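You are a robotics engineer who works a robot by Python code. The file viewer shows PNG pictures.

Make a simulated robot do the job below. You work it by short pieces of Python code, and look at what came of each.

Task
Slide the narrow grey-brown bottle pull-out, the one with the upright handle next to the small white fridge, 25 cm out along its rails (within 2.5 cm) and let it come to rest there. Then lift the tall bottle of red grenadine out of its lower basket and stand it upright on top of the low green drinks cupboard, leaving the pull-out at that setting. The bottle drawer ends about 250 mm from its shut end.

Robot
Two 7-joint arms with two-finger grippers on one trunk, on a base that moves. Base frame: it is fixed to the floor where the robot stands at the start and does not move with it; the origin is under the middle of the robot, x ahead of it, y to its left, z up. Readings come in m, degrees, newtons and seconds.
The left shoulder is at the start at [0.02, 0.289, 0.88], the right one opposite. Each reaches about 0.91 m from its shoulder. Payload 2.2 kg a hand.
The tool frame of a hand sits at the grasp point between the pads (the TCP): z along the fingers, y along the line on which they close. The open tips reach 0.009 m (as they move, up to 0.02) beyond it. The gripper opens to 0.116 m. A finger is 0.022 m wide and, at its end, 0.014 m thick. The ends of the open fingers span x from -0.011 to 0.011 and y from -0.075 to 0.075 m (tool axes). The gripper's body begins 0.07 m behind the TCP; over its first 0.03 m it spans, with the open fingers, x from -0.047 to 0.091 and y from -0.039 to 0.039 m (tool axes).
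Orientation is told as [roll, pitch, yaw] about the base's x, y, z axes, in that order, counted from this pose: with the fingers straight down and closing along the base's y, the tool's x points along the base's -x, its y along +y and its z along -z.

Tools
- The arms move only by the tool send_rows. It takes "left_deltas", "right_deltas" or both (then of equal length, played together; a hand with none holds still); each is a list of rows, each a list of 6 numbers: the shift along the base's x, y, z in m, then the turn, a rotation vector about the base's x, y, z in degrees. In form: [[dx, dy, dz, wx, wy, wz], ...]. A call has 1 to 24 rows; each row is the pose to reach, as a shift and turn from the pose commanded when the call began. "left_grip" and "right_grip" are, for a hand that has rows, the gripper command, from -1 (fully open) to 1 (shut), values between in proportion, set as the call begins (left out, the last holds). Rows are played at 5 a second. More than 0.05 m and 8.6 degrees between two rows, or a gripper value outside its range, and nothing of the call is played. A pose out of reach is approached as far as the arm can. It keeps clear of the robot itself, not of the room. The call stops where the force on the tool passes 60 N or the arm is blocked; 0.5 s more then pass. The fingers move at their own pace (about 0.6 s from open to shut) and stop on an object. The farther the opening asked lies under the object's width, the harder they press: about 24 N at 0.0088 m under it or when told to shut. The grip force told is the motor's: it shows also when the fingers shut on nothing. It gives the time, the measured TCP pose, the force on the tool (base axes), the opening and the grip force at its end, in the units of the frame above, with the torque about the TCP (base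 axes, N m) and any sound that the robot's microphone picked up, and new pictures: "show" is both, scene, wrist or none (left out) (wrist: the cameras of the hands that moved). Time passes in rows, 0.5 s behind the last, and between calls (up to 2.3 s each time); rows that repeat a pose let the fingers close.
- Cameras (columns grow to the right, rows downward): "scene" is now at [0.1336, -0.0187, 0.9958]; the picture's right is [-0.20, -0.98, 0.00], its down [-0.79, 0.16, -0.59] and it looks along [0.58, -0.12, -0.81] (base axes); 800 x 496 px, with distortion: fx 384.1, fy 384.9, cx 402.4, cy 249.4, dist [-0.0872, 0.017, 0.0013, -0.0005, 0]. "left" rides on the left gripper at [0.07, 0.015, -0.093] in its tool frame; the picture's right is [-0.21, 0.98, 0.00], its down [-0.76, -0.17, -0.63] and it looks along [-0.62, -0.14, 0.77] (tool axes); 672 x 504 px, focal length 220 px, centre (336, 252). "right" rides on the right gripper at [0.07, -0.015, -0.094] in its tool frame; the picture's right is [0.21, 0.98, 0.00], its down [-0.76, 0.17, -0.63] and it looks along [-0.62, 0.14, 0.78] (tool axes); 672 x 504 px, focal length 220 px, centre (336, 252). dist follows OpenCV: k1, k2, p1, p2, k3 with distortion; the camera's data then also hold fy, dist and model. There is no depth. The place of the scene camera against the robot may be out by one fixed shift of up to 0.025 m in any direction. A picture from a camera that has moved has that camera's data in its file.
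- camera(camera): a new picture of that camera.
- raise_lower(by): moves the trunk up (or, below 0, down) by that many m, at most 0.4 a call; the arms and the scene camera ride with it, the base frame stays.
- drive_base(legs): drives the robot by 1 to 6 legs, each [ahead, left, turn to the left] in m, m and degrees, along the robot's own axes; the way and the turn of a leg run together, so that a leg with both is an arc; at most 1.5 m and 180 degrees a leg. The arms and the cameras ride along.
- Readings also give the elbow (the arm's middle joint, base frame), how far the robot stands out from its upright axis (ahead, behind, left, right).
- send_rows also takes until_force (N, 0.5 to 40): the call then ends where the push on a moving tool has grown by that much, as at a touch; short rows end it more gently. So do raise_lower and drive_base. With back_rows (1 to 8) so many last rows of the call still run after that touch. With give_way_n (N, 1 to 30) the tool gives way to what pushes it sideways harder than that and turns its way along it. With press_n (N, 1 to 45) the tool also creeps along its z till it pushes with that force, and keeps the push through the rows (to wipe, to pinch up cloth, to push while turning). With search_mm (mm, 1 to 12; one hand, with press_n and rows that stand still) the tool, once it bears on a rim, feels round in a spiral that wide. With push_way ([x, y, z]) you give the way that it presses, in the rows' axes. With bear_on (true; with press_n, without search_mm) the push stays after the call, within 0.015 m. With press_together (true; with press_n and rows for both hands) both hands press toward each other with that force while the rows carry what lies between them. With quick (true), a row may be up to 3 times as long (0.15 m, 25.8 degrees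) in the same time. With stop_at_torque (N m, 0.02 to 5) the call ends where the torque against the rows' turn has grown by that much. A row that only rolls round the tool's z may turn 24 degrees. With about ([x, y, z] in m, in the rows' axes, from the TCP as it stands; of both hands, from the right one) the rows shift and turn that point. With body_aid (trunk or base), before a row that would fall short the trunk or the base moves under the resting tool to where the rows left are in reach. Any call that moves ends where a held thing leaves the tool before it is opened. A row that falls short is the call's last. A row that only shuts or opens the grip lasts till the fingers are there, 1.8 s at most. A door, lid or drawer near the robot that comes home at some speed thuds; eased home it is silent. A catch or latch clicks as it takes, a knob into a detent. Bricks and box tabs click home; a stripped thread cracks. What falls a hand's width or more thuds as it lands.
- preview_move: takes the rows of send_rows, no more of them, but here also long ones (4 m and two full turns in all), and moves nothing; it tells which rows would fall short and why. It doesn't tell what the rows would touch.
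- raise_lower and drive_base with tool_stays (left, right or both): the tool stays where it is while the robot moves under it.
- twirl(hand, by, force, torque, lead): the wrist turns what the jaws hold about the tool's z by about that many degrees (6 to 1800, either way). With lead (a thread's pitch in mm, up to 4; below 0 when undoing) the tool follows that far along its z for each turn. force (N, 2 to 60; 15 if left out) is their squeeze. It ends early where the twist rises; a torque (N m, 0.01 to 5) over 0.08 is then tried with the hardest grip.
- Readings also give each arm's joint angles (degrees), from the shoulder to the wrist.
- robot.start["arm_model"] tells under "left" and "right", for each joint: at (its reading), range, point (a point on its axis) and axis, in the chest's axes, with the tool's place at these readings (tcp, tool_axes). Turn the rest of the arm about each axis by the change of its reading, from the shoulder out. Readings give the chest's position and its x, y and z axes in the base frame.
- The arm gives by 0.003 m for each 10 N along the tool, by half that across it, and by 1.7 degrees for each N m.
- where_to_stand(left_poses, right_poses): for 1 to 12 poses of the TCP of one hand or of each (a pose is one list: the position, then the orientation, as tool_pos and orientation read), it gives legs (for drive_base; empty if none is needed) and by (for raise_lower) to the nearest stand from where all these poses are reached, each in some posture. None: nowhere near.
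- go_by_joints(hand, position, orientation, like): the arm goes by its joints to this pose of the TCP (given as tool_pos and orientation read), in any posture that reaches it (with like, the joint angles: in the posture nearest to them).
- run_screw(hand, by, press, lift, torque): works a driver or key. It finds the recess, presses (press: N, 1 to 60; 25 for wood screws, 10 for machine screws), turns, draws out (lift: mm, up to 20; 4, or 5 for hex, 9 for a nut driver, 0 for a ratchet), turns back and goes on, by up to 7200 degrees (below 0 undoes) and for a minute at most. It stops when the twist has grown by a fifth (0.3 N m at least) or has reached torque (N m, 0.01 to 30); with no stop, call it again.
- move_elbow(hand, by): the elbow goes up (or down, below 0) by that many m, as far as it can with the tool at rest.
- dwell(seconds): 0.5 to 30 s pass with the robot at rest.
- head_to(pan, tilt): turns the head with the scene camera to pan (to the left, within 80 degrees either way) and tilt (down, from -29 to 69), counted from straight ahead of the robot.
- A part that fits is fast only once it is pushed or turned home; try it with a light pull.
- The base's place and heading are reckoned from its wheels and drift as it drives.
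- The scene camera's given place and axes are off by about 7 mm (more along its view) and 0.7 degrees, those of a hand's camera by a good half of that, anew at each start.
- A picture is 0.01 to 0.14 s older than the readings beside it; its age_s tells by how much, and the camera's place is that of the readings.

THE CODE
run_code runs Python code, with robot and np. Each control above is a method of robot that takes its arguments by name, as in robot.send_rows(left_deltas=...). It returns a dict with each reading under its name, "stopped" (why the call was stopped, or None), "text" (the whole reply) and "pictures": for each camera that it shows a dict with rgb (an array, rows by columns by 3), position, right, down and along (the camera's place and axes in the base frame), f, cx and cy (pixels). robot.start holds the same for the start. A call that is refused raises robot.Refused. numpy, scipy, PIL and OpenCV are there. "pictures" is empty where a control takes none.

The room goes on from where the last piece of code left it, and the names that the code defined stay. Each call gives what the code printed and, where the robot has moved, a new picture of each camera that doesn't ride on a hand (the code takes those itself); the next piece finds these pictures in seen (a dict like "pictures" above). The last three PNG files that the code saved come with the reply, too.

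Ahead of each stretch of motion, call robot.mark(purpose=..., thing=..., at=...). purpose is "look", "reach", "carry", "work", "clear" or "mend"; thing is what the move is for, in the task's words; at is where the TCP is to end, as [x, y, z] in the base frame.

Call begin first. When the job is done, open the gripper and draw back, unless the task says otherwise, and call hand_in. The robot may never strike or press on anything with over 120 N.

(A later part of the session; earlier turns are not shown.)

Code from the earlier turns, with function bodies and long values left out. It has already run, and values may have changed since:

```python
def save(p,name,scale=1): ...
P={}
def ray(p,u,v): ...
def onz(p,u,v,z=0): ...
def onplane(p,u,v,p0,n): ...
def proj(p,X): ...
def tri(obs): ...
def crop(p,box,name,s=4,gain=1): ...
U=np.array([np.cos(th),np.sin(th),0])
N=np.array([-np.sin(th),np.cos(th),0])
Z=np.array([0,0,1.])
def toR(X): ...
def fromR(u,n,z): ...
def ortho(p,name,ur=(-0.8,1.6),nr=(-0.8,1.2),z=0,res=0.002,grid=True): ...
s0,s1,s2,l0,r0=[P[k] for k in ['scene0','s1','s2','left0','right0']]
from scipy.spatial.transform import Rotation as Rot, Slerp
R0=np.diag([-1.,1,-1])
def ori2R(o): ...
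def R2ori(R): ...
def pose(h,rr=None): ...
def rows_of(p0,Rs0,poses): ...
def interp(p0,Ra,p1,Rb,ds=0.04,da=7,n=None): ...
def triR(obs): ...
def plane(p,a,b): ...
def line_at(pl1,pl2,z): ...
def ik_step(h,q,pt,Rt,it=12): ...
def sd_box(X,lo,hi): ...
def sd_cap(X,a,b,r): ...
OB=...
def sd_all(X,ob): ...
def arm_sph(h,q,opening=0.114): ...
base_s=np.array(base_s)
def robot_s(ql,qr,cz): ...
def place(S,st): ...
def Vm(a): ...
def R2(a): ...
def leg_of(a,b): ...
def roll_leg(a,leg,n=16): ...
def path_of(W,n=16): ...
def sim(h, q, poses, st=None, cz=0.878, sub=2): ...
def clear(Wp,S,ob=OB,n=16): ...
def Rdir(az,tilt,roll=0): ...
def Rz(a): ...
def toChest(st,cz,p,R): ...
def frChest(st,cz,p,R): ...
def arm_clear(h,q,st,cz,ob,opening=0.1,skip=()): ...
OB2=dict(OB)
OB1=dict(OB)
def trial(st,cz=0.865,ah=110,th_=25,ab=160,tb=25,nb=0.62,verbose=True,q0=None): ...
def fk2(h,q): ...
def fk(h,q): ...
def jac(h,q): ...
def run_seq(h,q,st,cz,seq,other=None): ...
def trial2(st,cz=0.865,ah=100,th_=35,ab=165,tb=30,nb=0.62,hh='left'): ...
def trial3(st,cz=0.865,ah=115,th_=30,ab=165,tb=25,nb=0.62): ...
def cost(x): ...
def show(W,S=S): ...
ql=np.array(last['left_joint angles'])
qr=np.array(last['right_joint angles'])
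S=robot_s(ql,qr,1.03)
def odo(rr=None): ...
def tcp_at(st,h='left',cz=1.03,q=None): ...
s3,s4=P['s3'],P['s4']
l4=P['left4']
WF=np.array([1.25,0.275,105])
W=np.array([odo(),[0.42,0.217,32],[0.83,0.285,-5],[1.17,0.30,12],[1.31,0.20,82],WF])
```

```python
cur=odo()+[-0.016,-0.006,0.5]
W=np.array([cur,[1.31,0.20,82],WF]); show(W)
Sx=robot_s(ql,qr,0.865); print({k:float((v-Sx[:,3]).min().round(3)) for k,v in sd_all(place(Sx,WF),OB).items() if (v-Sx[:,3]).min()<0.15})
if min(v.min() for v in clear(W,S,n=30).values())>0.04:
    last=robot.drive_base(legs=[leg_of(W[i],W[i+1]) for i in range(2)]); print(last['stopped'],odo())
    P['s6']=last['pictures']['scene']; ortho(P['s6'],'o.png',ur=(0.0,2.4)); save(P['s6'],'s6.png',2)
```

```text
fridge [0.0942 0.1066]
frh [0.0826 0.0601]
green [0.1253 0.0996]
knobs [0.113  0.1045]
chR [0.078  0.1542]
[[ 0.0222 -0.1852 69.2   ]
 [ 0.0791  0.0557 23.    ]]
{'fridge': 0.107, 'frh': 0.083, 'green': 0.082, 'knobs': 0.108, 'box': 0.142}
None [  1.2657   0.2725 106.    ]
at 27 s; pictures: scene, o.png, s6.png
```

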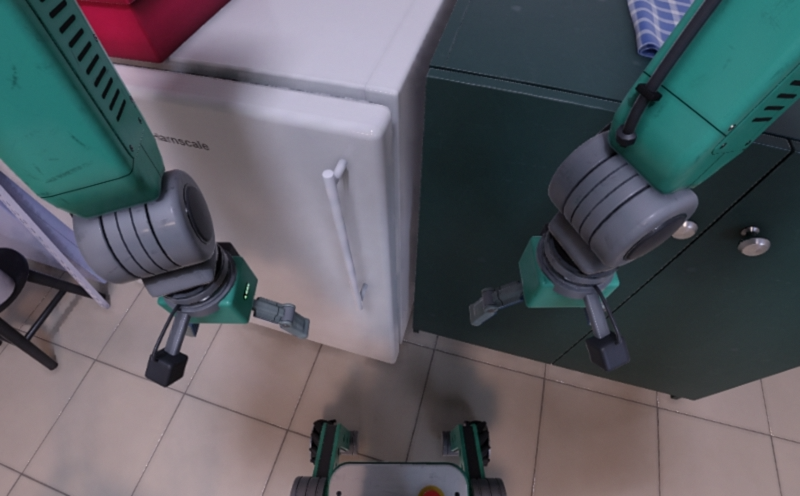

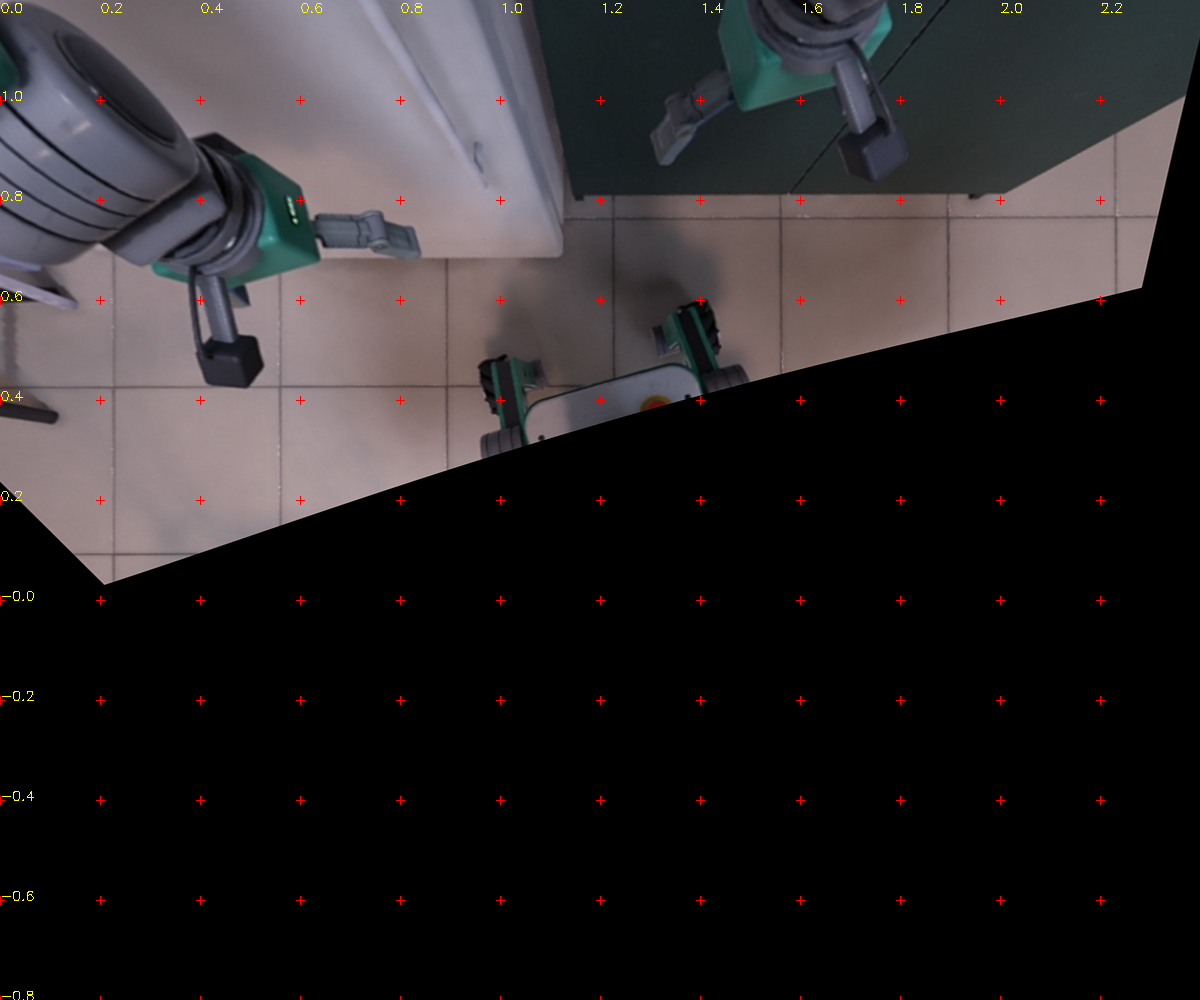

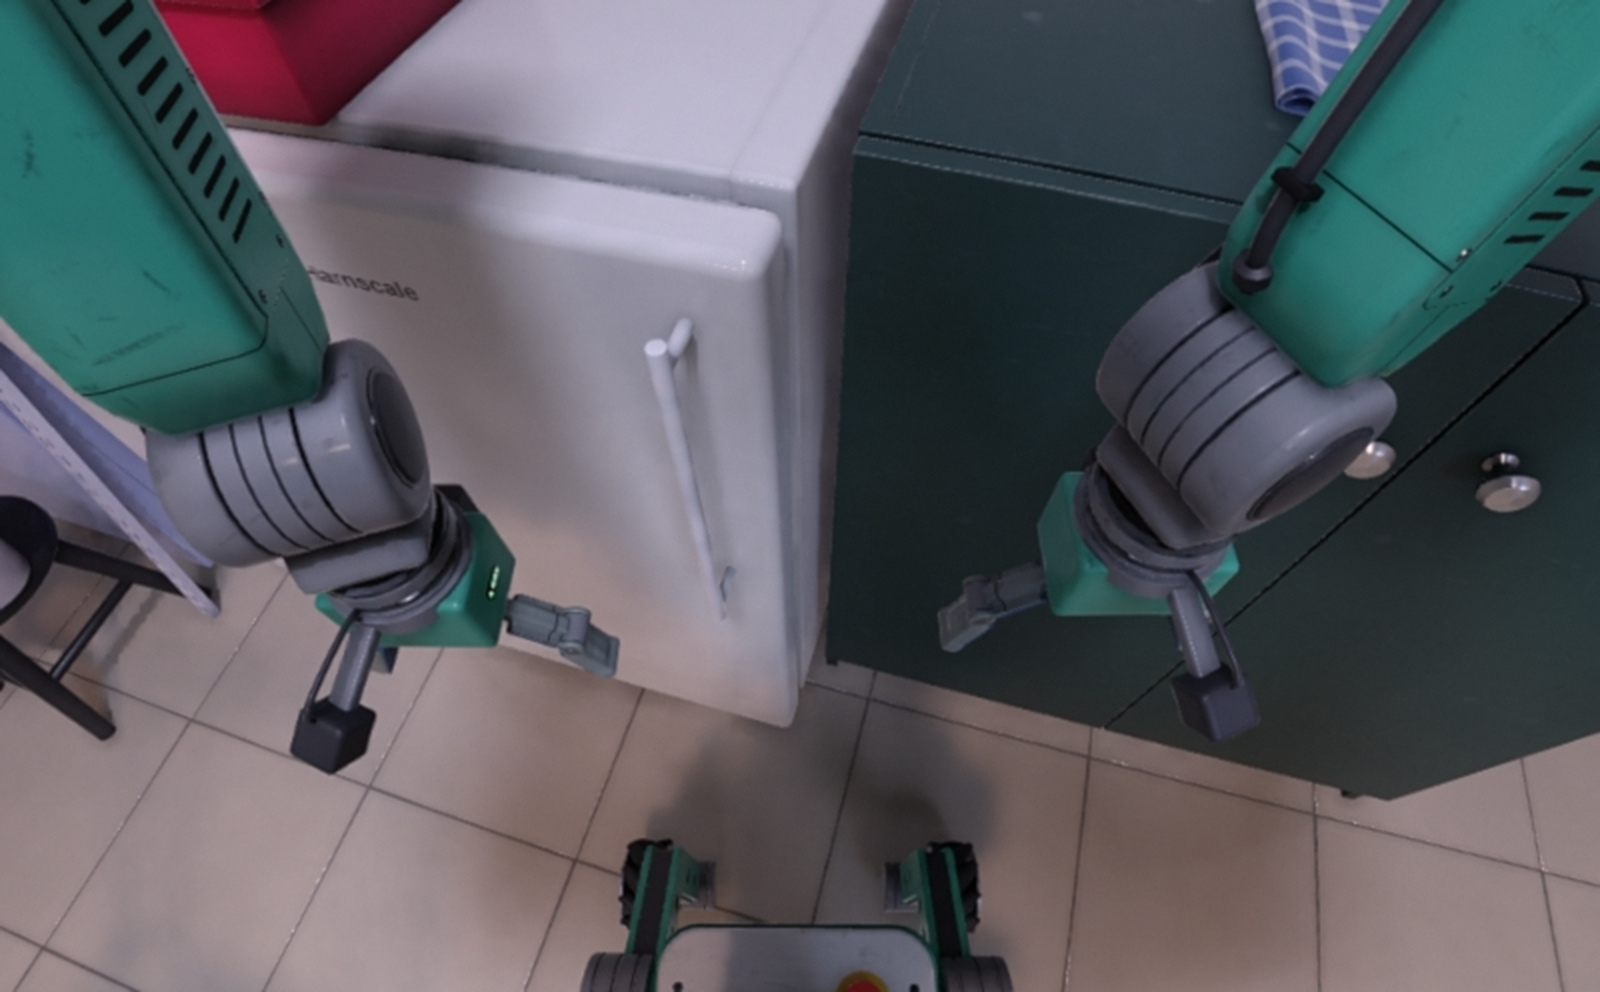

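```python
OFF=U*0.019+N*(-0.002)
def toR(X): X=np.array(X)-OFF; return np.array([X@U,X@N,X@Z]).T
def fromR(u,n,z): return U*u+N*n+Z*z+OFF
def shifted(p): q=dict(p); q['position']=p['position']+OFF; return q
s6=P['s6']; s1o=shifted(s1); s4o=shifted(s4); s3o=shifted(s3)
print('fr handle top',triR([(s6,655/2,349/2),(s1o,1034/2,383/2)]),'bot',triR([(s6,722/2,617/2),(s4o,475,115)]))
print('box R corner',triR([(s6,322/2,125/2),(s1o,864/2,373/2)]))
print('green TL',triR([(s6,858/2,153/2),(s1o,985/2,342/2)]),'knob',triR([(s6,1508/2,495/2),(s1o,1105/2,387/2)]),'door split top',triR([(s6,1588/2,303/2),(s1o,1089/2,325/2)]))
robot.mark(purpose='reach',thing='the upright handle of the bottle pull-out',at=fromR(0.483,0.70,0.365).round(3).tolist())
last=robot.raise_lower(by=-0.165); print(last['stopped'])
last=robot.head_to(pan=36,tilt=42); print(last['text'])
P['s7']=last['pictures']['scene']
```

```text
fr handle top (array([1.0651, 0.6377, 0.8487]), [0.0004, 0.0004]) bot (array([1.0689, 0.6352, 0.5071]), [0.0026, 0.0026])
box R corner (array([0.8129, 0.7283, 0.883 ]), [0.0004, 0.0004])
green TL (array([1.1375, 0.7687, 0.8854]), [0.004, 0.004]) knob (array([1.5814, 0.7606, 0.7495]), [0.0, 0.0]) door split top (array([1.5386, 0.7909, 0.8736]), [0.0024, 0.0024])
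None
time_s: 31.2
left_tool_pos: [1.0315, -0.4623, 0.5354]
left_orientation: [-0.3, 0.0, 55.5]
left_contact_force: [-0.6, 0.0, 0.3]
left_moment: [0.04, 0.02, 0.01]
left_opening: 0.1143
left_gripper_force: 0.1
left_joint angles: [132.1, -10.9, 17.1, 137.8, 38.5, 8.7, -18.8]
left_elbow: [1.0161, -0.4327, 1.084]
right_tool_pos: [1.3183, -0.6472, 0.5571]
right_orientation: [-0.1, 0.0, 55.5]
right_contact_force: [-0.3, 0.1, -0.6]
right_moment: [0.03, 0.0, 0.01]
right_opening: 0.1145
right_gripper_force: 0.1
right_joint angles: [132.7, -3.5, 24.7, 135.9, -95.0, -15.9, 114.7]
right_elbow: [1.4005, -0.6956, 1.0888]
trunk travel left (down, up): [-0.009, 0.481]
robot x, y, heading: [1.0153, -0.8033, 55.4]
stands out: [0.386, 0.309, 0.356, 0.349]
chest position: [1.0192, -0.8018, 0.8642]
chest axes: [[0.5672, 0.8236, -0.0035], [-0.8236, 0.5672, 0.0001], [0.002, 0.0028, 1.0]]
head pan, tilt: [35.9, 42.1]
at 31 s; pictures: scene
```

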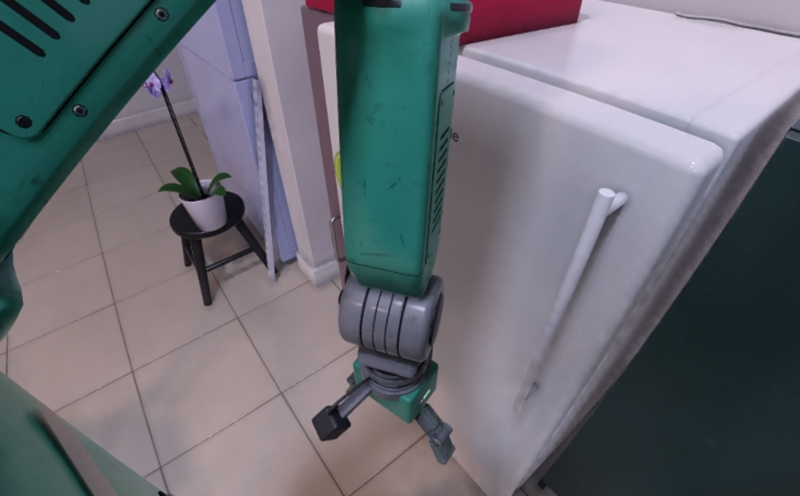

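```python
from scipy.interpolate import CubicSpline, PchipInterpolator
from scipy.spatial.transform import RotationSpline
MR=np.c_[U,N,Z]
def poseR(h='left'):
    p,R=pose(h); return toR(p),MR.T@R
def smooth(way,ds=0.04,da=7,ease=0.5,n=None):
    Pp=np.array([w[0] for w in way]); Rs=Rot.from_matrix([w[1] for w in way])
    seg=np.maximum(np.linalg.norm(np.diff(Pp,axis=0),axis=1)/ds,np.degrees((Rs[1:]*Rs[:-1].inv()).magnitude())/da)
    s=np.r_[0,np.cumsum(seg)]; cs=CubicSpline(s,Pp,bc_type='natural'); rs=RotationSpline(s,Rs) if len(way)>2 else Slerp(s,Rs)
    for k in ([n] if n else range(max(2,int(s[-1])),80)):
        t=np.arange(0,k+1)/k; t=np.clip(((1-ease)*t+ease*(3*t*t-2*t**3))*s[-1],0,s[-1])
        X=cs(t);Q=rs(t)
        if np.linalg.norm(np.diff(X,axis=0),axis=1).max()<ds*1.15 and np.degrees((Q[1:]*Q[:-1].inv()).magnitude()).max()<da*1.15: break
    return list(zip(X[1:],Q.as_matrix()[1:]))
def rowsR(start,poses):
    return rows_of(fromR(*start[0]),MR@start[1],[(fromR(*p),MR@R) for p,R in poses])
def stand():
    x,y,h=last['robot x, y, heading']; u,n,_=toR([x,y,0]); return np.array([u,n,h+50.5])
def check(poses,ob,opening=0.05,skip=('sh',),q=None,cz=None,every=1):
    st=stand(); cz=cz or last['chest position'][2]; q=last['left_joint angles'] if q is None else q
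    o=sim('left',q,[toChest(st,cz,p,R) for p,R in poses])
    Bs=np.vstack([arm_sph('right',last['right_joint angles'])[0],base_s-[0,0,cz,0],[[0.05,0,0.17,0.15]]])
    for i,((qq,e),(p,R)) in enumerate(zip(o,poses)):
        A=arm_sph('left',qq,opening)[0][5:]; dm=(np.linalg.norm(A[:,None,:3]-Bs[None,:,:3],axis=2)-A[:,None,3]-Bs[None,:,3]).min()
        if i%every==0 or i==len(poses)-1: print(i,p.round(3),np.round(qq),'e%.3f'%e,arm_clear('left',qq,st,cz,ob,opening,skip),frChest(st,cz,fk('left',qq)[2][3],R0)[0].round(2),'self %.2f'%dm)
    return o[-1][0]
s7=P['s7']; crop(s7,(300,190,370,300),'c1.png',9,1.3)
print(proj(s7,[fromR(0.483,0.70,0.43),fromR(0.483,0.70,0.30)]))
H=np.array([0.483,0.698,0.365]); Rh=Rdir(108,30)
st0=poseR(); print(stand(),st0[0])
path=smooth([st0,(np.array([0.72,0.49,0.46]),Rdir(107,58)),(H-0.08*Rh[:,2],Rh)])
q=check(path,OB); print()
q=check(smooth([path[-1],(H,Rh)]),OB1,q=q); print()
q=check(smooth([(H,Rh),(H-[0,.255,0],Rh)]),OB1,0.01,q=q,every=3)
rows=rowsR(st0,path); print(robot.preview_move(left_deltas=rows)['text'])
```

```text
[[334.7284 223.6305]
 [340.6473 262.582 ]]
[  1.2467   0.2745 105.9   ] [0.9938 0.5039 0.5354]
0 [0.972 0.5   0.529] [129.  -6.  15. 139.  35.  15. -20.] e0.000 (0.107, 'frh', 'body') [0.93 0.51 1.07] self 0.09
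1 [0.944 0.494 0.521] [126.   0.  13. 141.  30.  22. -21.] e0.000 (0.112, 'fridge', 'fore') [0.88 0.51 1.06] self 0.11
2 [0.911 0.488 0.512] [123.   8.   9. 142.  23.  30. -23.] e0.000 (0.117, 'fridge', 'fore') [0.83 0.51 1.04] self 0.14
3 [0.873 0.483 0.502] [121.  15.   4. 143.  14.  37. -25.] e0.000 (0.13, 'fridge', 'fore') [0.79 0.49 1.02] self 0.16
4 [0.833 0.479 0.491] [119.  23.  -1. 141.   5.  42. -26.] e0.000 (0.152, 'fridge', 'fore') [0.74 0.47 1.  ] self 0.19
5 [0.792 0.479 0.479] [118.  31.  -6. 138.  -4.  44. -28.] e0.000 (0.18, 'fridge', 'fore') [0.7  0.44 0.99] self 0.21
6 [0.75  0.483 0.468] [118.  38.  -9. 134. -12.  45. -28.] e0.000 (0.177, 'fridge', 'finger') [0.67 0.41 0.97] self 0.22
7 [0.709 0.493 0.457] [117.  44. -10. 128. -20.  45. -28.] e0.000 (0.166, 'fridge', 'finger') [0.65 0.38 0.95] self 0.24
8 [0.67  0.51  0.447] [115.  49.  -9. 121. -26.  43. -26.] e0.000 (0.149, 'fridge', 'finger') [0.63 0.35 0.94] self 0.25
9 [0.634 0.53  0.437] [112.  53.  -5. 113. -32.  42. -24.] e0.000 (0.128, 'fridge', 'finger') [0.62 0.34 0.92] self 0.26
10 [0.6   0.553 0.429] [107.  56.   0. 105. -38.  40. -20.] e0.000 (0.105, 'fridge', 'finger') [0.62 0.33 0.9 ] self 0.26
11 [0.57  0.577 0.421] [101.  57.   6.  97. -43.  40. -16.] e0.000 (0.081, 'fridge', 'finger') [0.62 0.33 0.87] self 0.27
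12 [0.543 0.598 0.415] [ 95.  56.  12.  89. -48.  40. -10.] e0.000 (0.059, 'fridge', 'finger') [0.62 0.33 0.85] self 0.27
13 [0.521 0.617 0.409] [ 90.  55.  15.  82. -52.  40.  -4.] e0.000 (0.043, 'fridge', 'finger') [0.62 0.34 0.84] self 0.27
14 [0.504 0.632 0.405] [ 86.  53.  18.  75. -54.  41.   1.] e0.000 (0.039, 'fridge', 'finger') [0.63 0.35 0.82] self 0.27

0 [0.494 0.665 0.385] [ 79.  48.  21.  64. -56.  39.   8.] e0.000 (0.028, 'fridge', 'link') [0.64 0.38 0.79] self 0.27
1 [0.483 0.698 0.365] [ 72.  42.  23.  50. -59.  35.  19.] e0.000 (0.013, 'cab', 'finger') [0.67 0.4  0.75] self 0.27

0 [0.483 0.673 0.365] [ 73.  45.  22.  56. -58.  38.  15.] e0.000 (0.045, 'cab', 'finger') [0.66 0.38 0.76] self 0.27
3 [0.483 0.548 0.365] [ 77.  58.  18.  72. -62.  49.   8.] e0.000 (0.136, 'fridge', 'finger') [0.62 0.32 0.79] self 0.28
6 [0.483 0.443 0.365] [ 76.  66.  14.  78. -69.  57.   7.] e0.000 (0.232, 'fridge', 'finger') [0.61 0.26 0.8 ] self 0.29
every row is in reach
at 31 s; pictures: scene, c1.png
```

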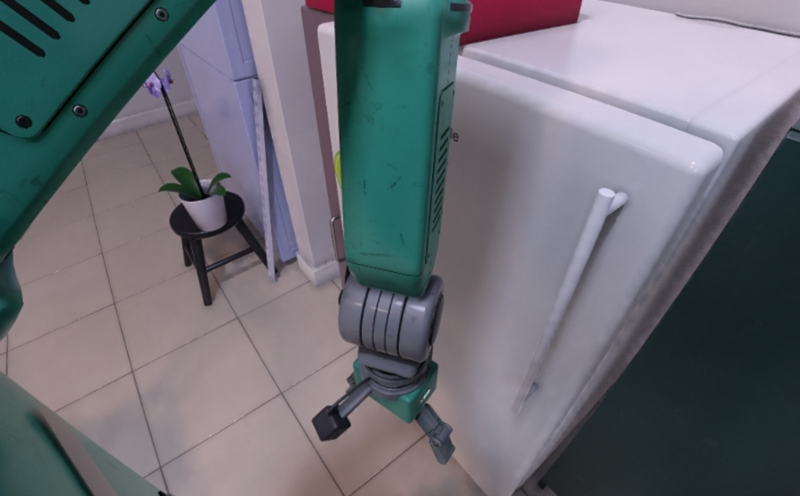

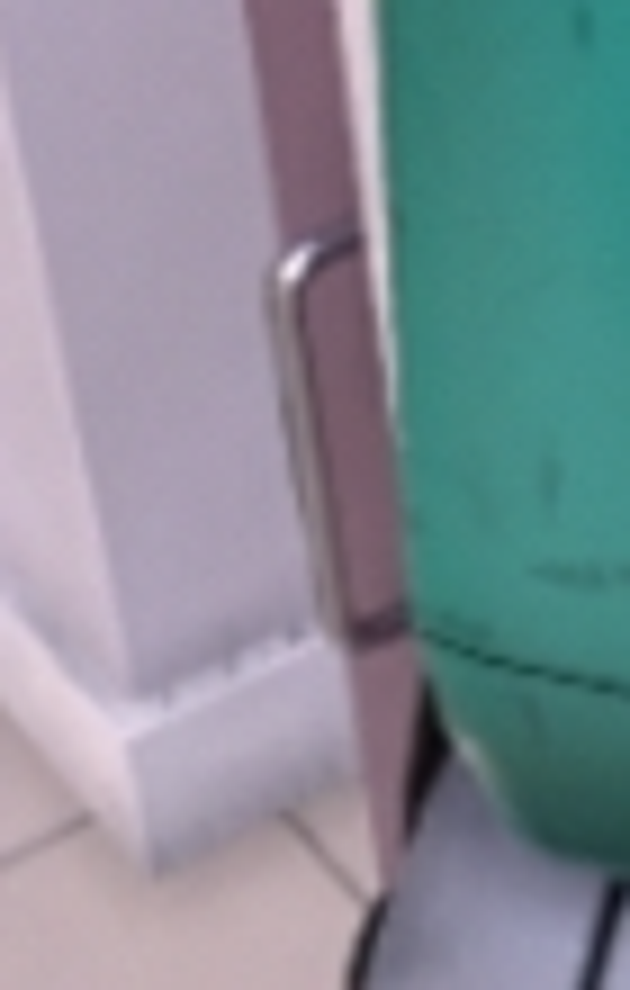

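```python
H=np.array([0.483,0.692,0.365])
path=smooth([st0,(np.array([0.74,0.49,0.43]),Rdir(107,58)),(H-0.075*Rh[:,2],Rh)])
q=check(path,OB,every=2)
rows=rowsR(st0,path); pv=robot.preview_move(left_deltas=rows)['text']; print(pv)
assert pv=='every row is in reach'
last=robot.send_rows(left_deltas=rows,left_grip=0.2,show='both'); print(last['text'])
cmd=path[-1]; print(cmd[0],poseR()[0])
P['l8']=last['pictures']['left'];P['s8']=last['pictures']['scene']
save(P['l8'],'l.png',2); crop(P['s8'],(230,150,430,330),'c1.png',5,1.3)
```

```text
0 [0.973 0.5   0.525] [128.  -6.  15. 139.  35.  15. -20.] e0.000 (0.106, 'frh', 'body') [0.93 0.52 1.07] self 0.09
2 [0.915 0.489 0.498] [120.   7.  10. 141.  22.  32. -22.] e0.000 (0.107, 'fridge', 'fore') [0.83 0.52 1.02] self 0.14
4 [0.841 0.481 0.465] [113.  22.   1. 139.   4.  46. -24.] e0.000 (0.139, 'fridge', 'fore') [0.74 0.49 0.97] self 0.19
6 [0.76  0.486 0.436] [109.  36.  -5. 131. -14.  51. -25.] e0.000 (0.174, 'fridge', 'finger') [0.68 0.43 0.93] self 0.22
8 [0.679 0.512 0.417] [106.  45.  -5. 118. -28.  49. -21.] e0.000 (0.147, 'fridge', 'finger') [0.64 0.39 0.91] self 0.25
10 [0.606 0.555 0.408] [101.  51.   0. 103. -38.  46. -14.] e0.000 (0.103, 'fridge', 'finger') [0.63 0.36 0.88] self 0.26
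12 [0.545 0.598 0.404] [ 94.  52.   7.  88. -47.  44.  -5.] e0.000 (0.06, 'fridge', 'finger') [0.63 0.36 0.85] self 0.26
14 [0.503 0.63  0.402] [ 87.  50.  12.  75. -53.  44.   5.] e0.000 (0.041, 'fridge', 'finger') [0.63 0.37 0.82] self 0.27
every row is in reach
time_s: 35.1
left_tool_pos: [0.8192, -0.0044, 0.4027]
left_orientation: [0.0, -60.1, 57.3]
left_contact_force: [-0.2, -0.8, -0.5]
left_moment: [0.02, 0.01, 0.02]
left_opening: 0.045
left_gripper_force: 0.1
left_joint angles: [88.2, 49.7, 10.5, 76.3, -51.9, 45.2, 4.5]
left_elbow: [0.6997, -0.2735, 0.8286]
right_tool_pos: [1.3185, -0.6456, 0.5572]
right_orientation: [-0.2, 0.0, 55.5]
right_contact_force: [-0.6, 0.6, 0.3]
right_moment: [-0.03, -0.03, -0.02]
right_opening: 0.1145
right_gripper_force: 0.2
right_joint angles: [132.6, -3.3, 24.5, 136.0, -95.5, -15.8, 115.0]
right_elbow: [1.4013, -0.696, 1.0878]
left joints allow a turn about the tool's z of: [300.0, -190.0]
trunk travel left (down, up): [-0.009, 0.481]
robot x, y, heading: [1.0154, -0.8033, 55.4]
stands out: [0.571, 0.308, 0.664, 0.347]
chest position: [1.0176, -0.7993, 0.8634]
chest axes: [[0.5672, 0.8235, -0.0037], [-0.8236, 0.5672, -0.003], [-0.0004, 0.0047, 1.0]]
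head pan, tilt: [35.9, 42.1]
[0.5031 0.6302 0.4025] [0.5055 0.6313 0.4027]
at 35 s; pictures: scene, l.png, c1.png
```

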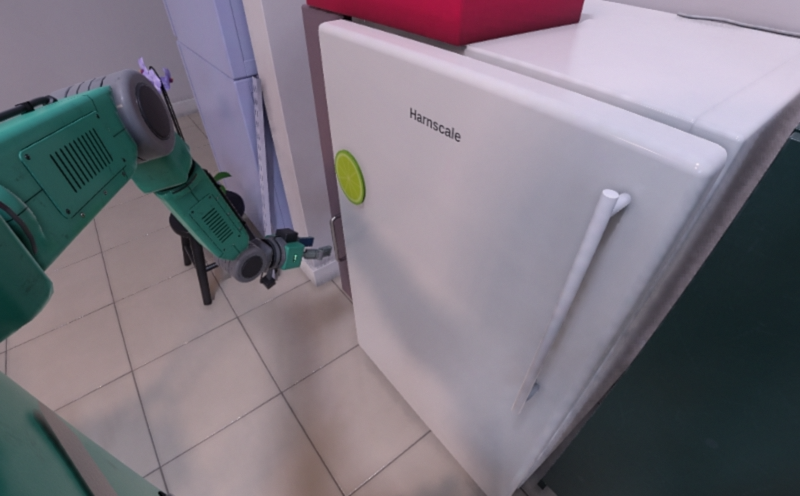

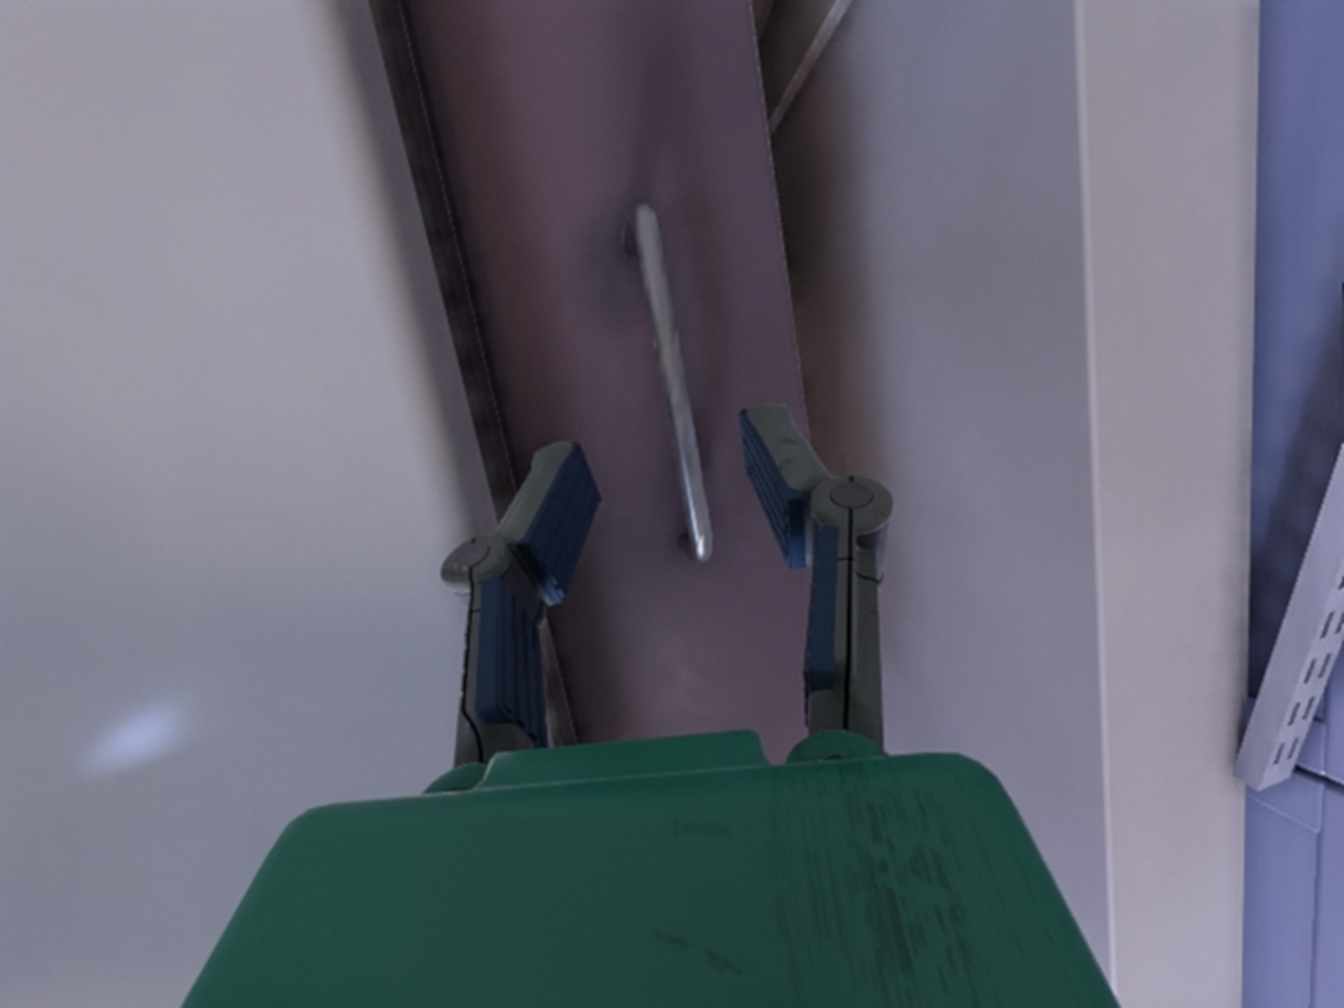

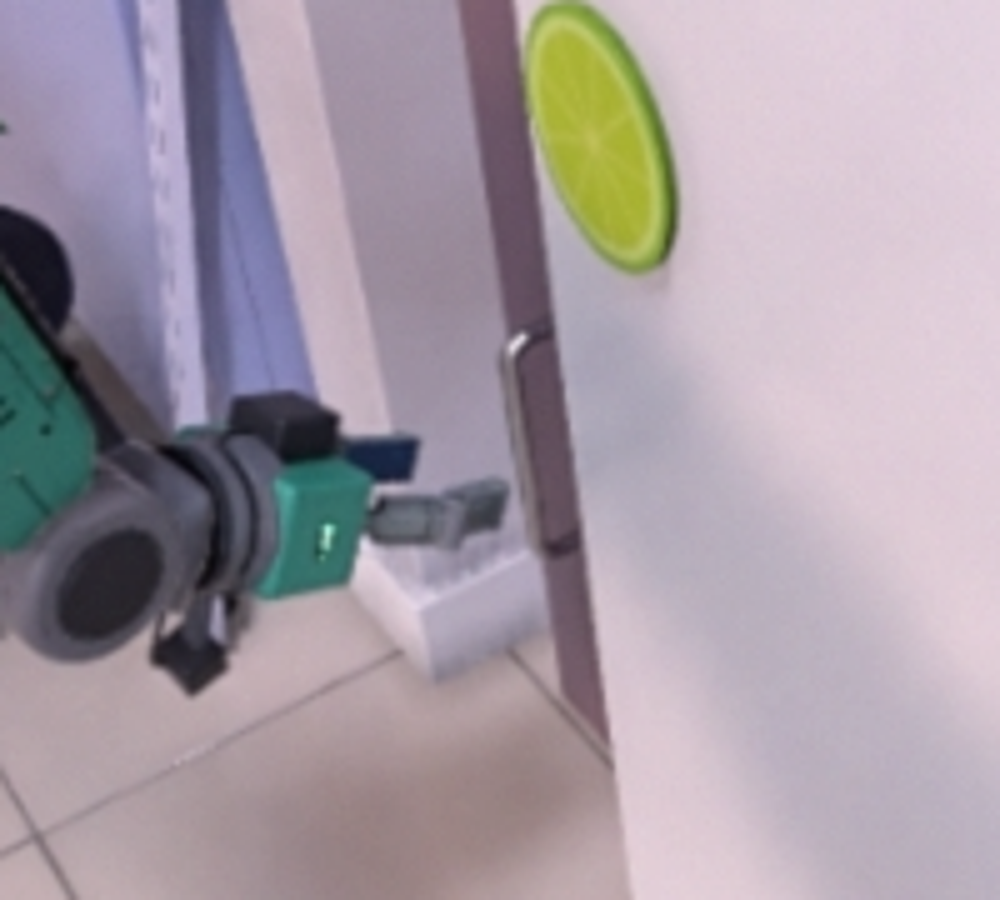

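```python
l8,s8=P['l8'],P['s8']
p,R=pose('left')
tips=[p+R@[0,s*0.026,0.018] for s in (-1,1)]
print('tips in scene crop',(proj(s8,tips)+0.5-[230,150])*5,' seen near ~(506,503), far ~(417,457)')
print('tips in wrist',(proj(l8,[p+R@[0.011,s*0.0225,0.018] for s in (-1,1)])+0.5)*2)
a=plane(l8,(645/2-.5,212/2-.5),(702/2-.5,550/2-.5)); b=plane(s8,(229.5+512/5,149.5+370/5),(229.5+537/5,149.5+540/5))
print([toR(line_at(a,b,z)) for z in (0.30,0.365,0.43)])
for n in (0.685,0.69,0.695,0.70):
    print(n,toR(onplane(l8,644/2-.5,204/2-.5,fromR(0,n,0),N)),toR(onplane(l8,704/2-.5,561/2-.5,fromR(0,n,0),N)), 'door edges',toR(onplane(l8,788/2,290/2,fromR(0,n+0.033,0),N))[0],toR(onplane(l8,476/2,290/2,fromR(0,n+0.033,0),N))[0])
```

```text
tips in scene crop [[498.5097 511.9578]
 [417.8635 470.7142]]  seen near ~(506,503), far ~(417,457)
tips in wrist [[587.4845 439.9228]
 [741.2749 410.0973]]
[array([0.4849, 0.69  , 0.3   ]), array([0.4857, 0.6901, 0.365 ]), array([0.4866, 0.6901, 0.43  ])]
0.685 [0.4859 0.685  0.3041] [0.4878 0.685  0.4392] door edges 0.41695484058013527 0.5542179045644913
0.69 [0.4848 0.69   0.3016] [0.4867 0.69   0.4407] door edges 0.4142794643953134 0.5549297455949778
0.695 [0.4836 0.695  0.2992] [0.4856 0.695  0.4422] door edges 0.4116040882104916 0.5556415866254643
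0.7 [0.4825 0.7    0.2967] [0.4844 0.7    0.4437] door edges 0.40892871202566977 0.5563534276559509
at 35 s; pictures: none, as the robot has not moved
```

```python
def brief():
    p,R=poseR(); print('stop',last['stopped'],'TCP',p,'az %.1f tilt %.1f'%(np.degrees(np.arctan2(R[1,2],R[0,2])),np.degrees(np.arcsin(-R[2,2]))),'yz %.3f'%R[2,1],'F',(MR.T@np.array(last['left_contact_force'])).round(1),'M',(MR.T@np.array(last['left_moment'])).round(2),'open',last['left_opening'],last['left_gripper_force'],'q',last['left_joint angles'],'elbow',toR(last['left_elbow']).round(3))
    for l in last['text'].split('\n'):
        if any(w in l for w in ('sound','heard','stop','short','mean')): print(l)
H=np.array([0.485,0.691,0.365])
st0=poseR(); path=smooth([st0,(H,Rh)],ds=0.022)
last=robot.send_rows(left_deltas=rowsR(st0,path),show='both'); brief()
P['l9']=last['pictures']['left'];P['s9']=last['pictures']['scene']
if last['stopped'] is None and np.linalg.norm(last['left_contact_force'])<4:
    last=robot.send_rows(left_deltas=[[0]*6],left_grip=1,show='both'); brief()
P['l10']=last['pictures']['left'];P['s10']=last['pictures']['scene']
save(P['l10'],'l.png',2); crop(P['s10'],(230,150,430,330),'c1.png',5,1.3)
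```

```text
stop None TCP [0.484  0.69   0.3662] az 108.1 tilt 30.0 yz -0.003 F [-0.4 -0.5 -0.7] M [ 0.    0.   -0.03] open 0.045 0.1 q [75.2, 40.7, 15.6, 54.1, -54.2, 39.2, 18.7] elbow [0.67  0.408 0.766]
stop None TCP [0.4842 0.6904 0.3664] az 107.8 tilt 30.1 yz -0.007 F [0.5 1.  0.1] M [ 0.02 -0.03 -0.03] open 0.0063 24.3 q [75.3, 40.7, 15.5, 54.1, -54.5, 39.1, 19.1] elbow [0.67  0.408 0.766]
left_mean force: [0.81, -0.02, 0.04]
right_mean force: [-0.09, 0.01, 0.15]
at 37 s; pictures: scene, l.png, c1.png
```

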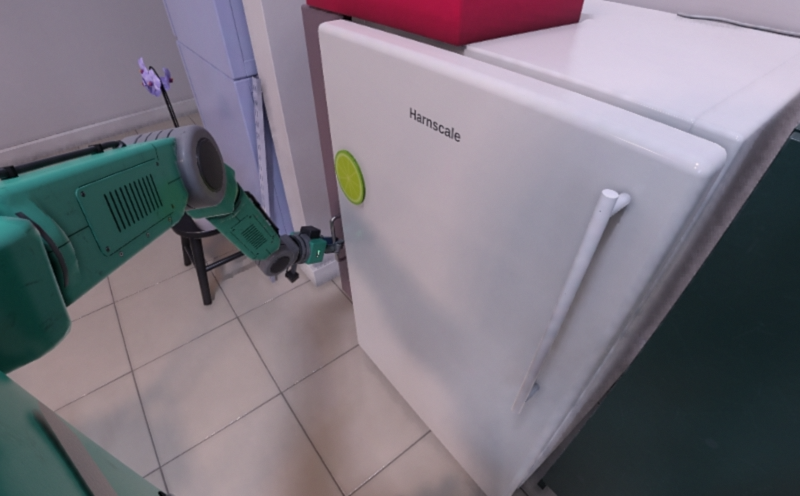

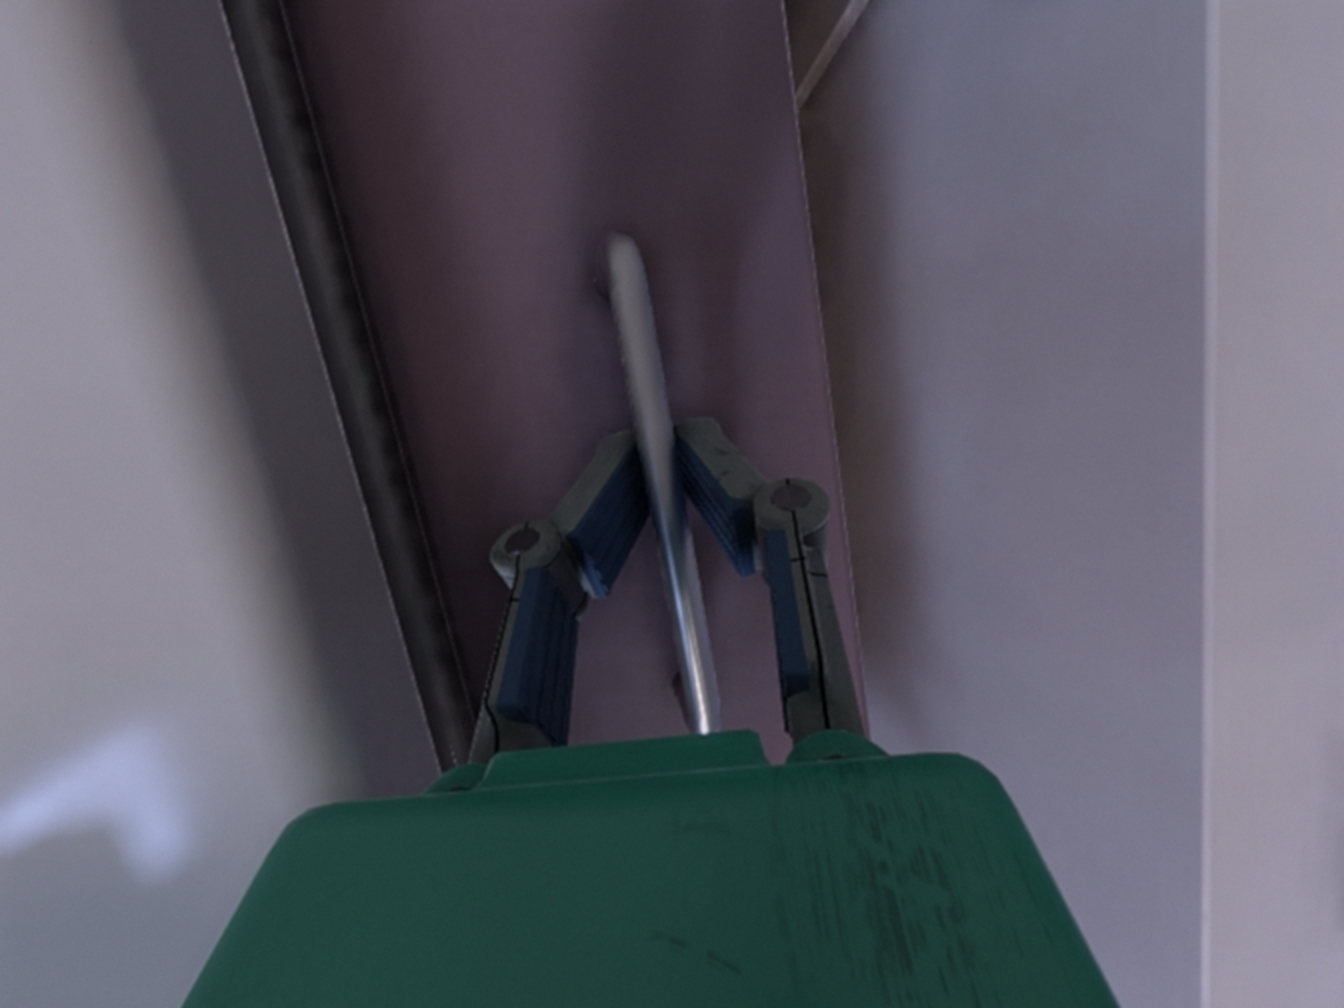

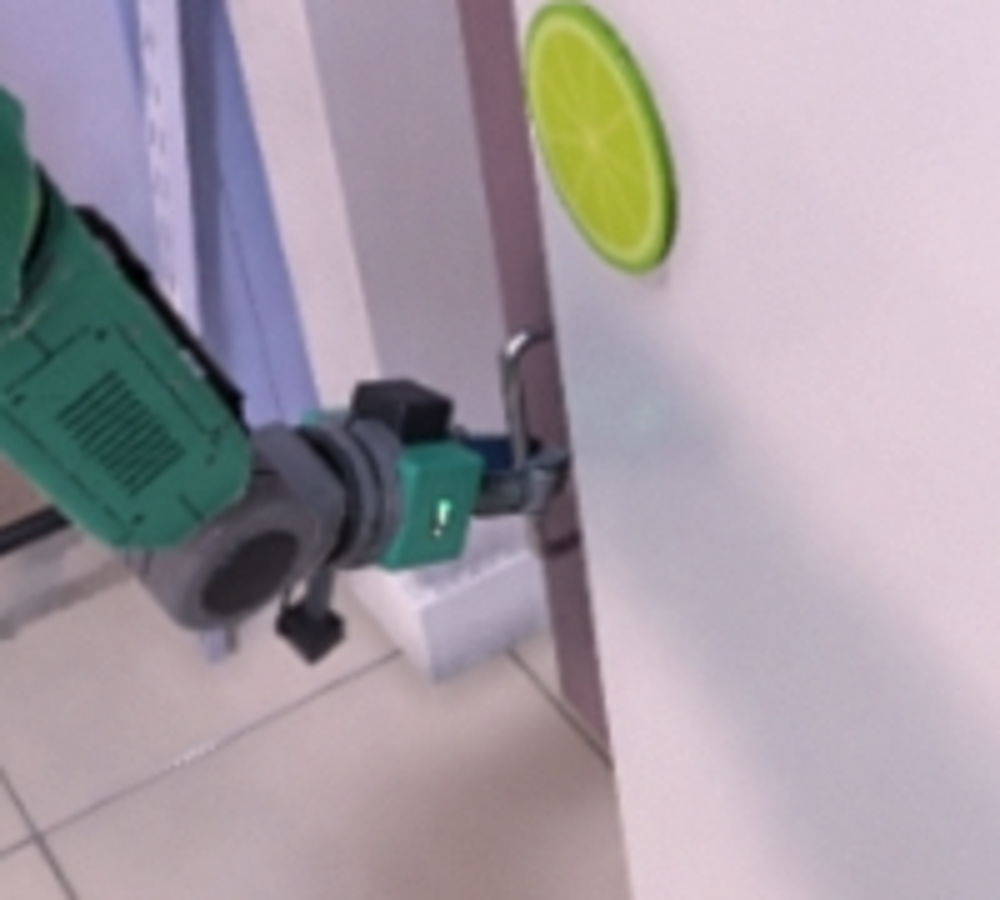

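```python
l10=P['l10']
print('bar low end',triR([(l8,644/2-.5,204/2-.5),(l10,619/2-.5,233/2-.5)]),'upper post',triR([(l8,686/2,542/2),(l10,686/2,684/2)]))
G0=poseR(); 
robot.mark(purpose='work',thing='the bottle pull-out, 25 cm out along its rails',at=fromR(*(G0[0]-[0,0.25,0])).round(3).tolist())
path=smooth([G0,(G0[0]-[0,0.235,0],G0[1])],ease=1.0,n=20)
last=robot.send_rows(left_deltas=rowsR(G0,path),give_way_n=8,show='both'); brief(); print(poseR()[0]-G0[0])
P['l11']=last['pictures']['left'];P['s11']=last['pictures']['scene']
save(P['l11'],'l.png',2); crop(P['s11'],(130,0,430,400),'c1.png',3,1.3)
```

```text
bar low end (array([0.4869, 0.6816, 0.3056]), [0.0003, 0.0003]) upper post (array([0.4862, 0.7216, 0.4394]), [0.0002, 0.0002])
stop None TCP [0.4854 0.4595 0.3661] az 107.7 tilt 29.9 yz -0.010 F [5.3 5.  0.4] M [ 0.09 -0.1  -0.01] open 0.0063 23.9 q [79.8, 60.2, 4.1, 78.6, -62.6, 61.3, 9.5] elbow [0.616 0.296 0.802]
[ 0.0013 -0.2308 -0.0003]
at 42 s; pictures: scene, l.png, c1.png
```

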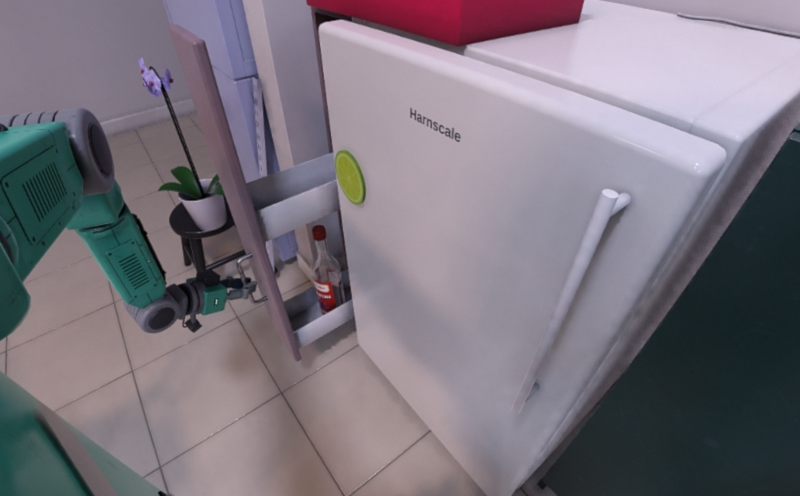

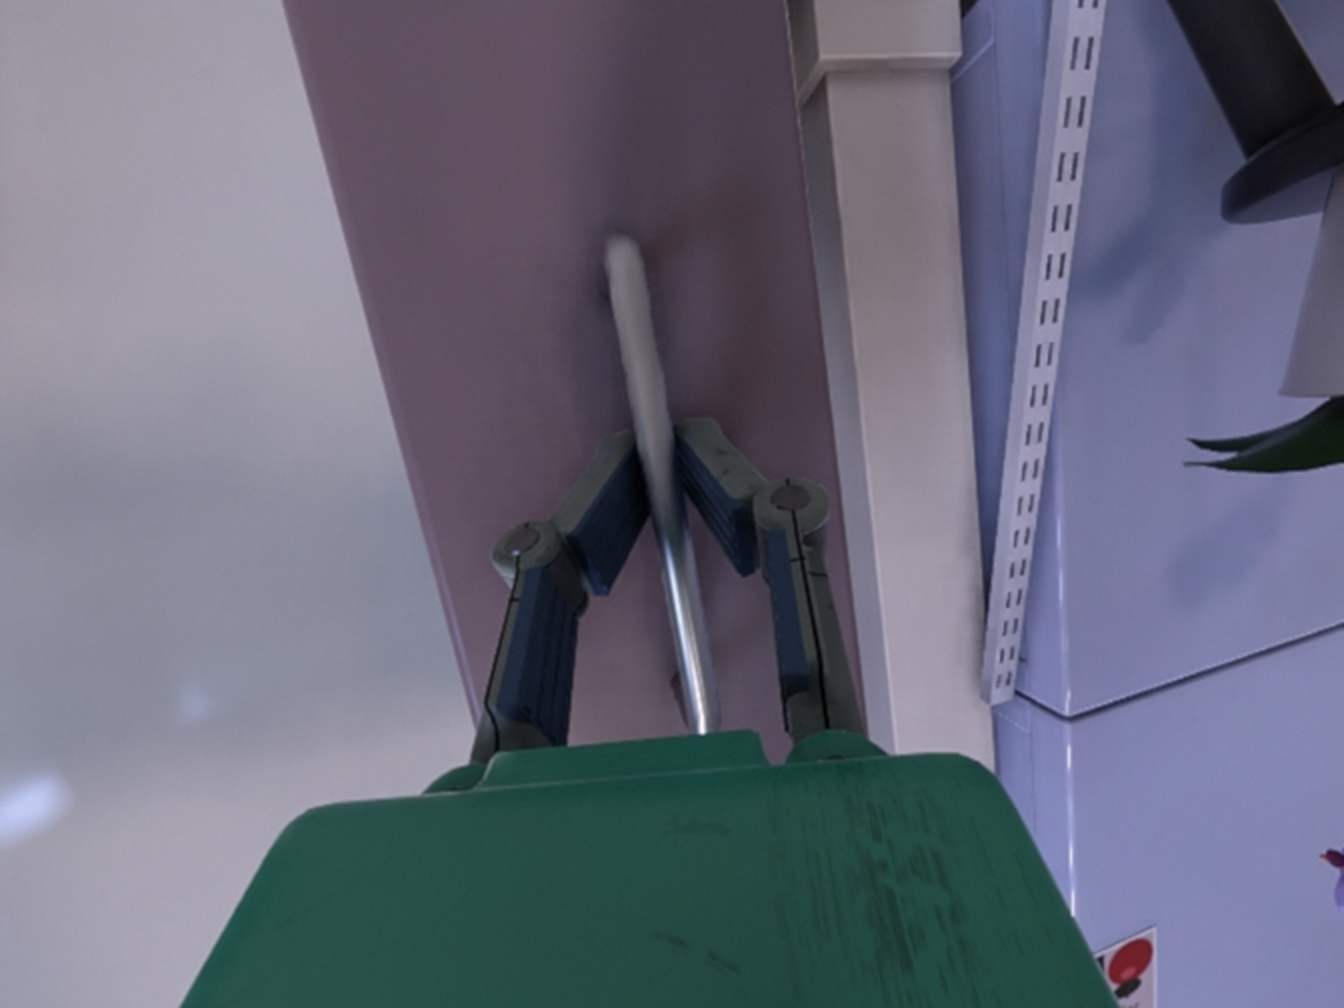

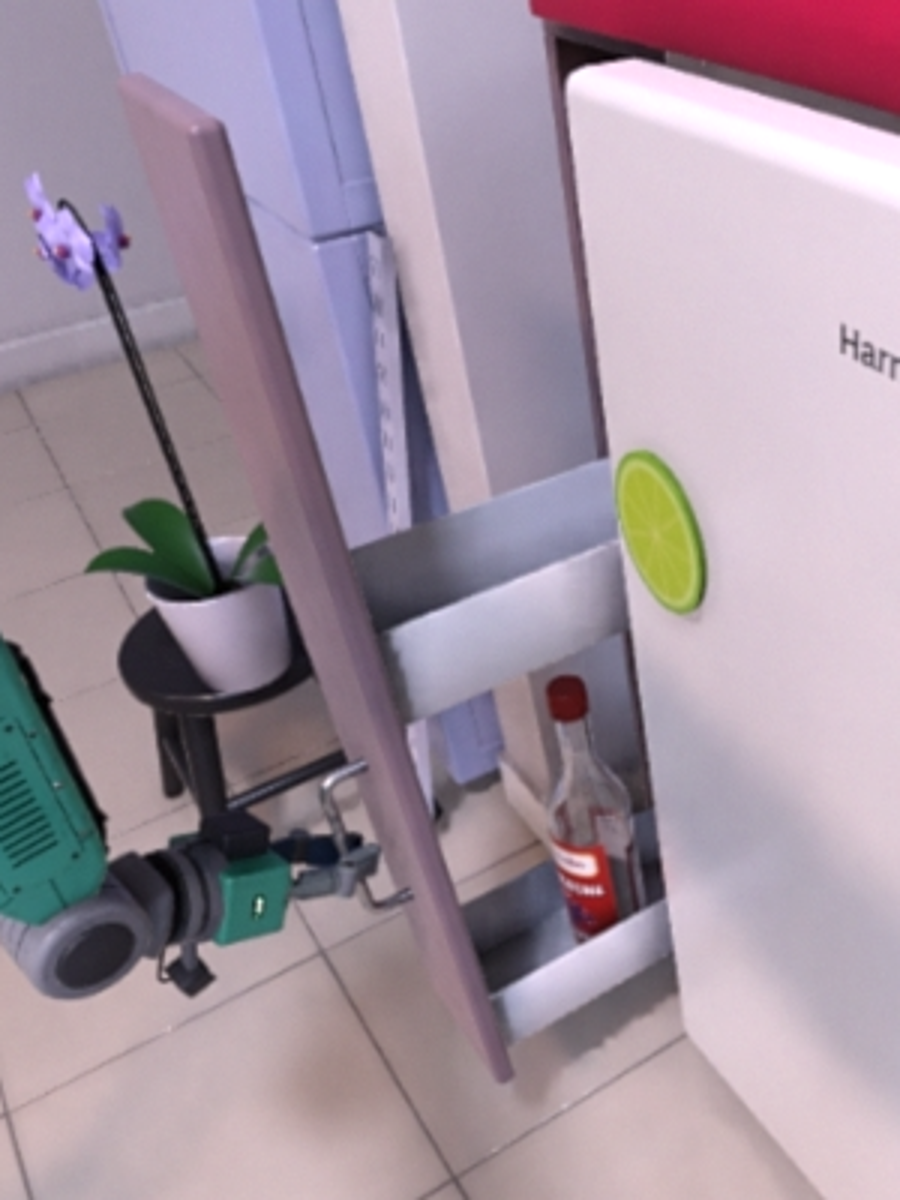

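```python
st0=poseR()
path=smooth([st0,(st0[0]+[0.001,-0.0215,0],st0[1])],ease=1.0,n=4)
last=robot.send_rows(left_deltas=rowsR(st0,path),show='both'); brief(); print(poseR()[0]-G0[0])
P['l12']=last['pictures']['left'];P['s12']=s12=last['pictures']['scene']
save(P['l12'],'l.png',2); crop(s12,(230,140,380,370),'c1.png',6,1.3)
```

```text
stop None TCP [0.4862 0.4377 0.3658] az 107.7 tilt 30.1 yz -0.011 F [ 5.4  3.9 -0.3] M [ 0.06 -0.09 -0.02] open 0.0063 24.0 q [79.4, 61.7, 3.0, 79.5, -63.7, 63.1, 9.4] elbow [0.609 0.286 0.802]
[ 0.0021 -0.2526 -0.0006]
at 43 s; pictures: scene, l.png, c1.png
```

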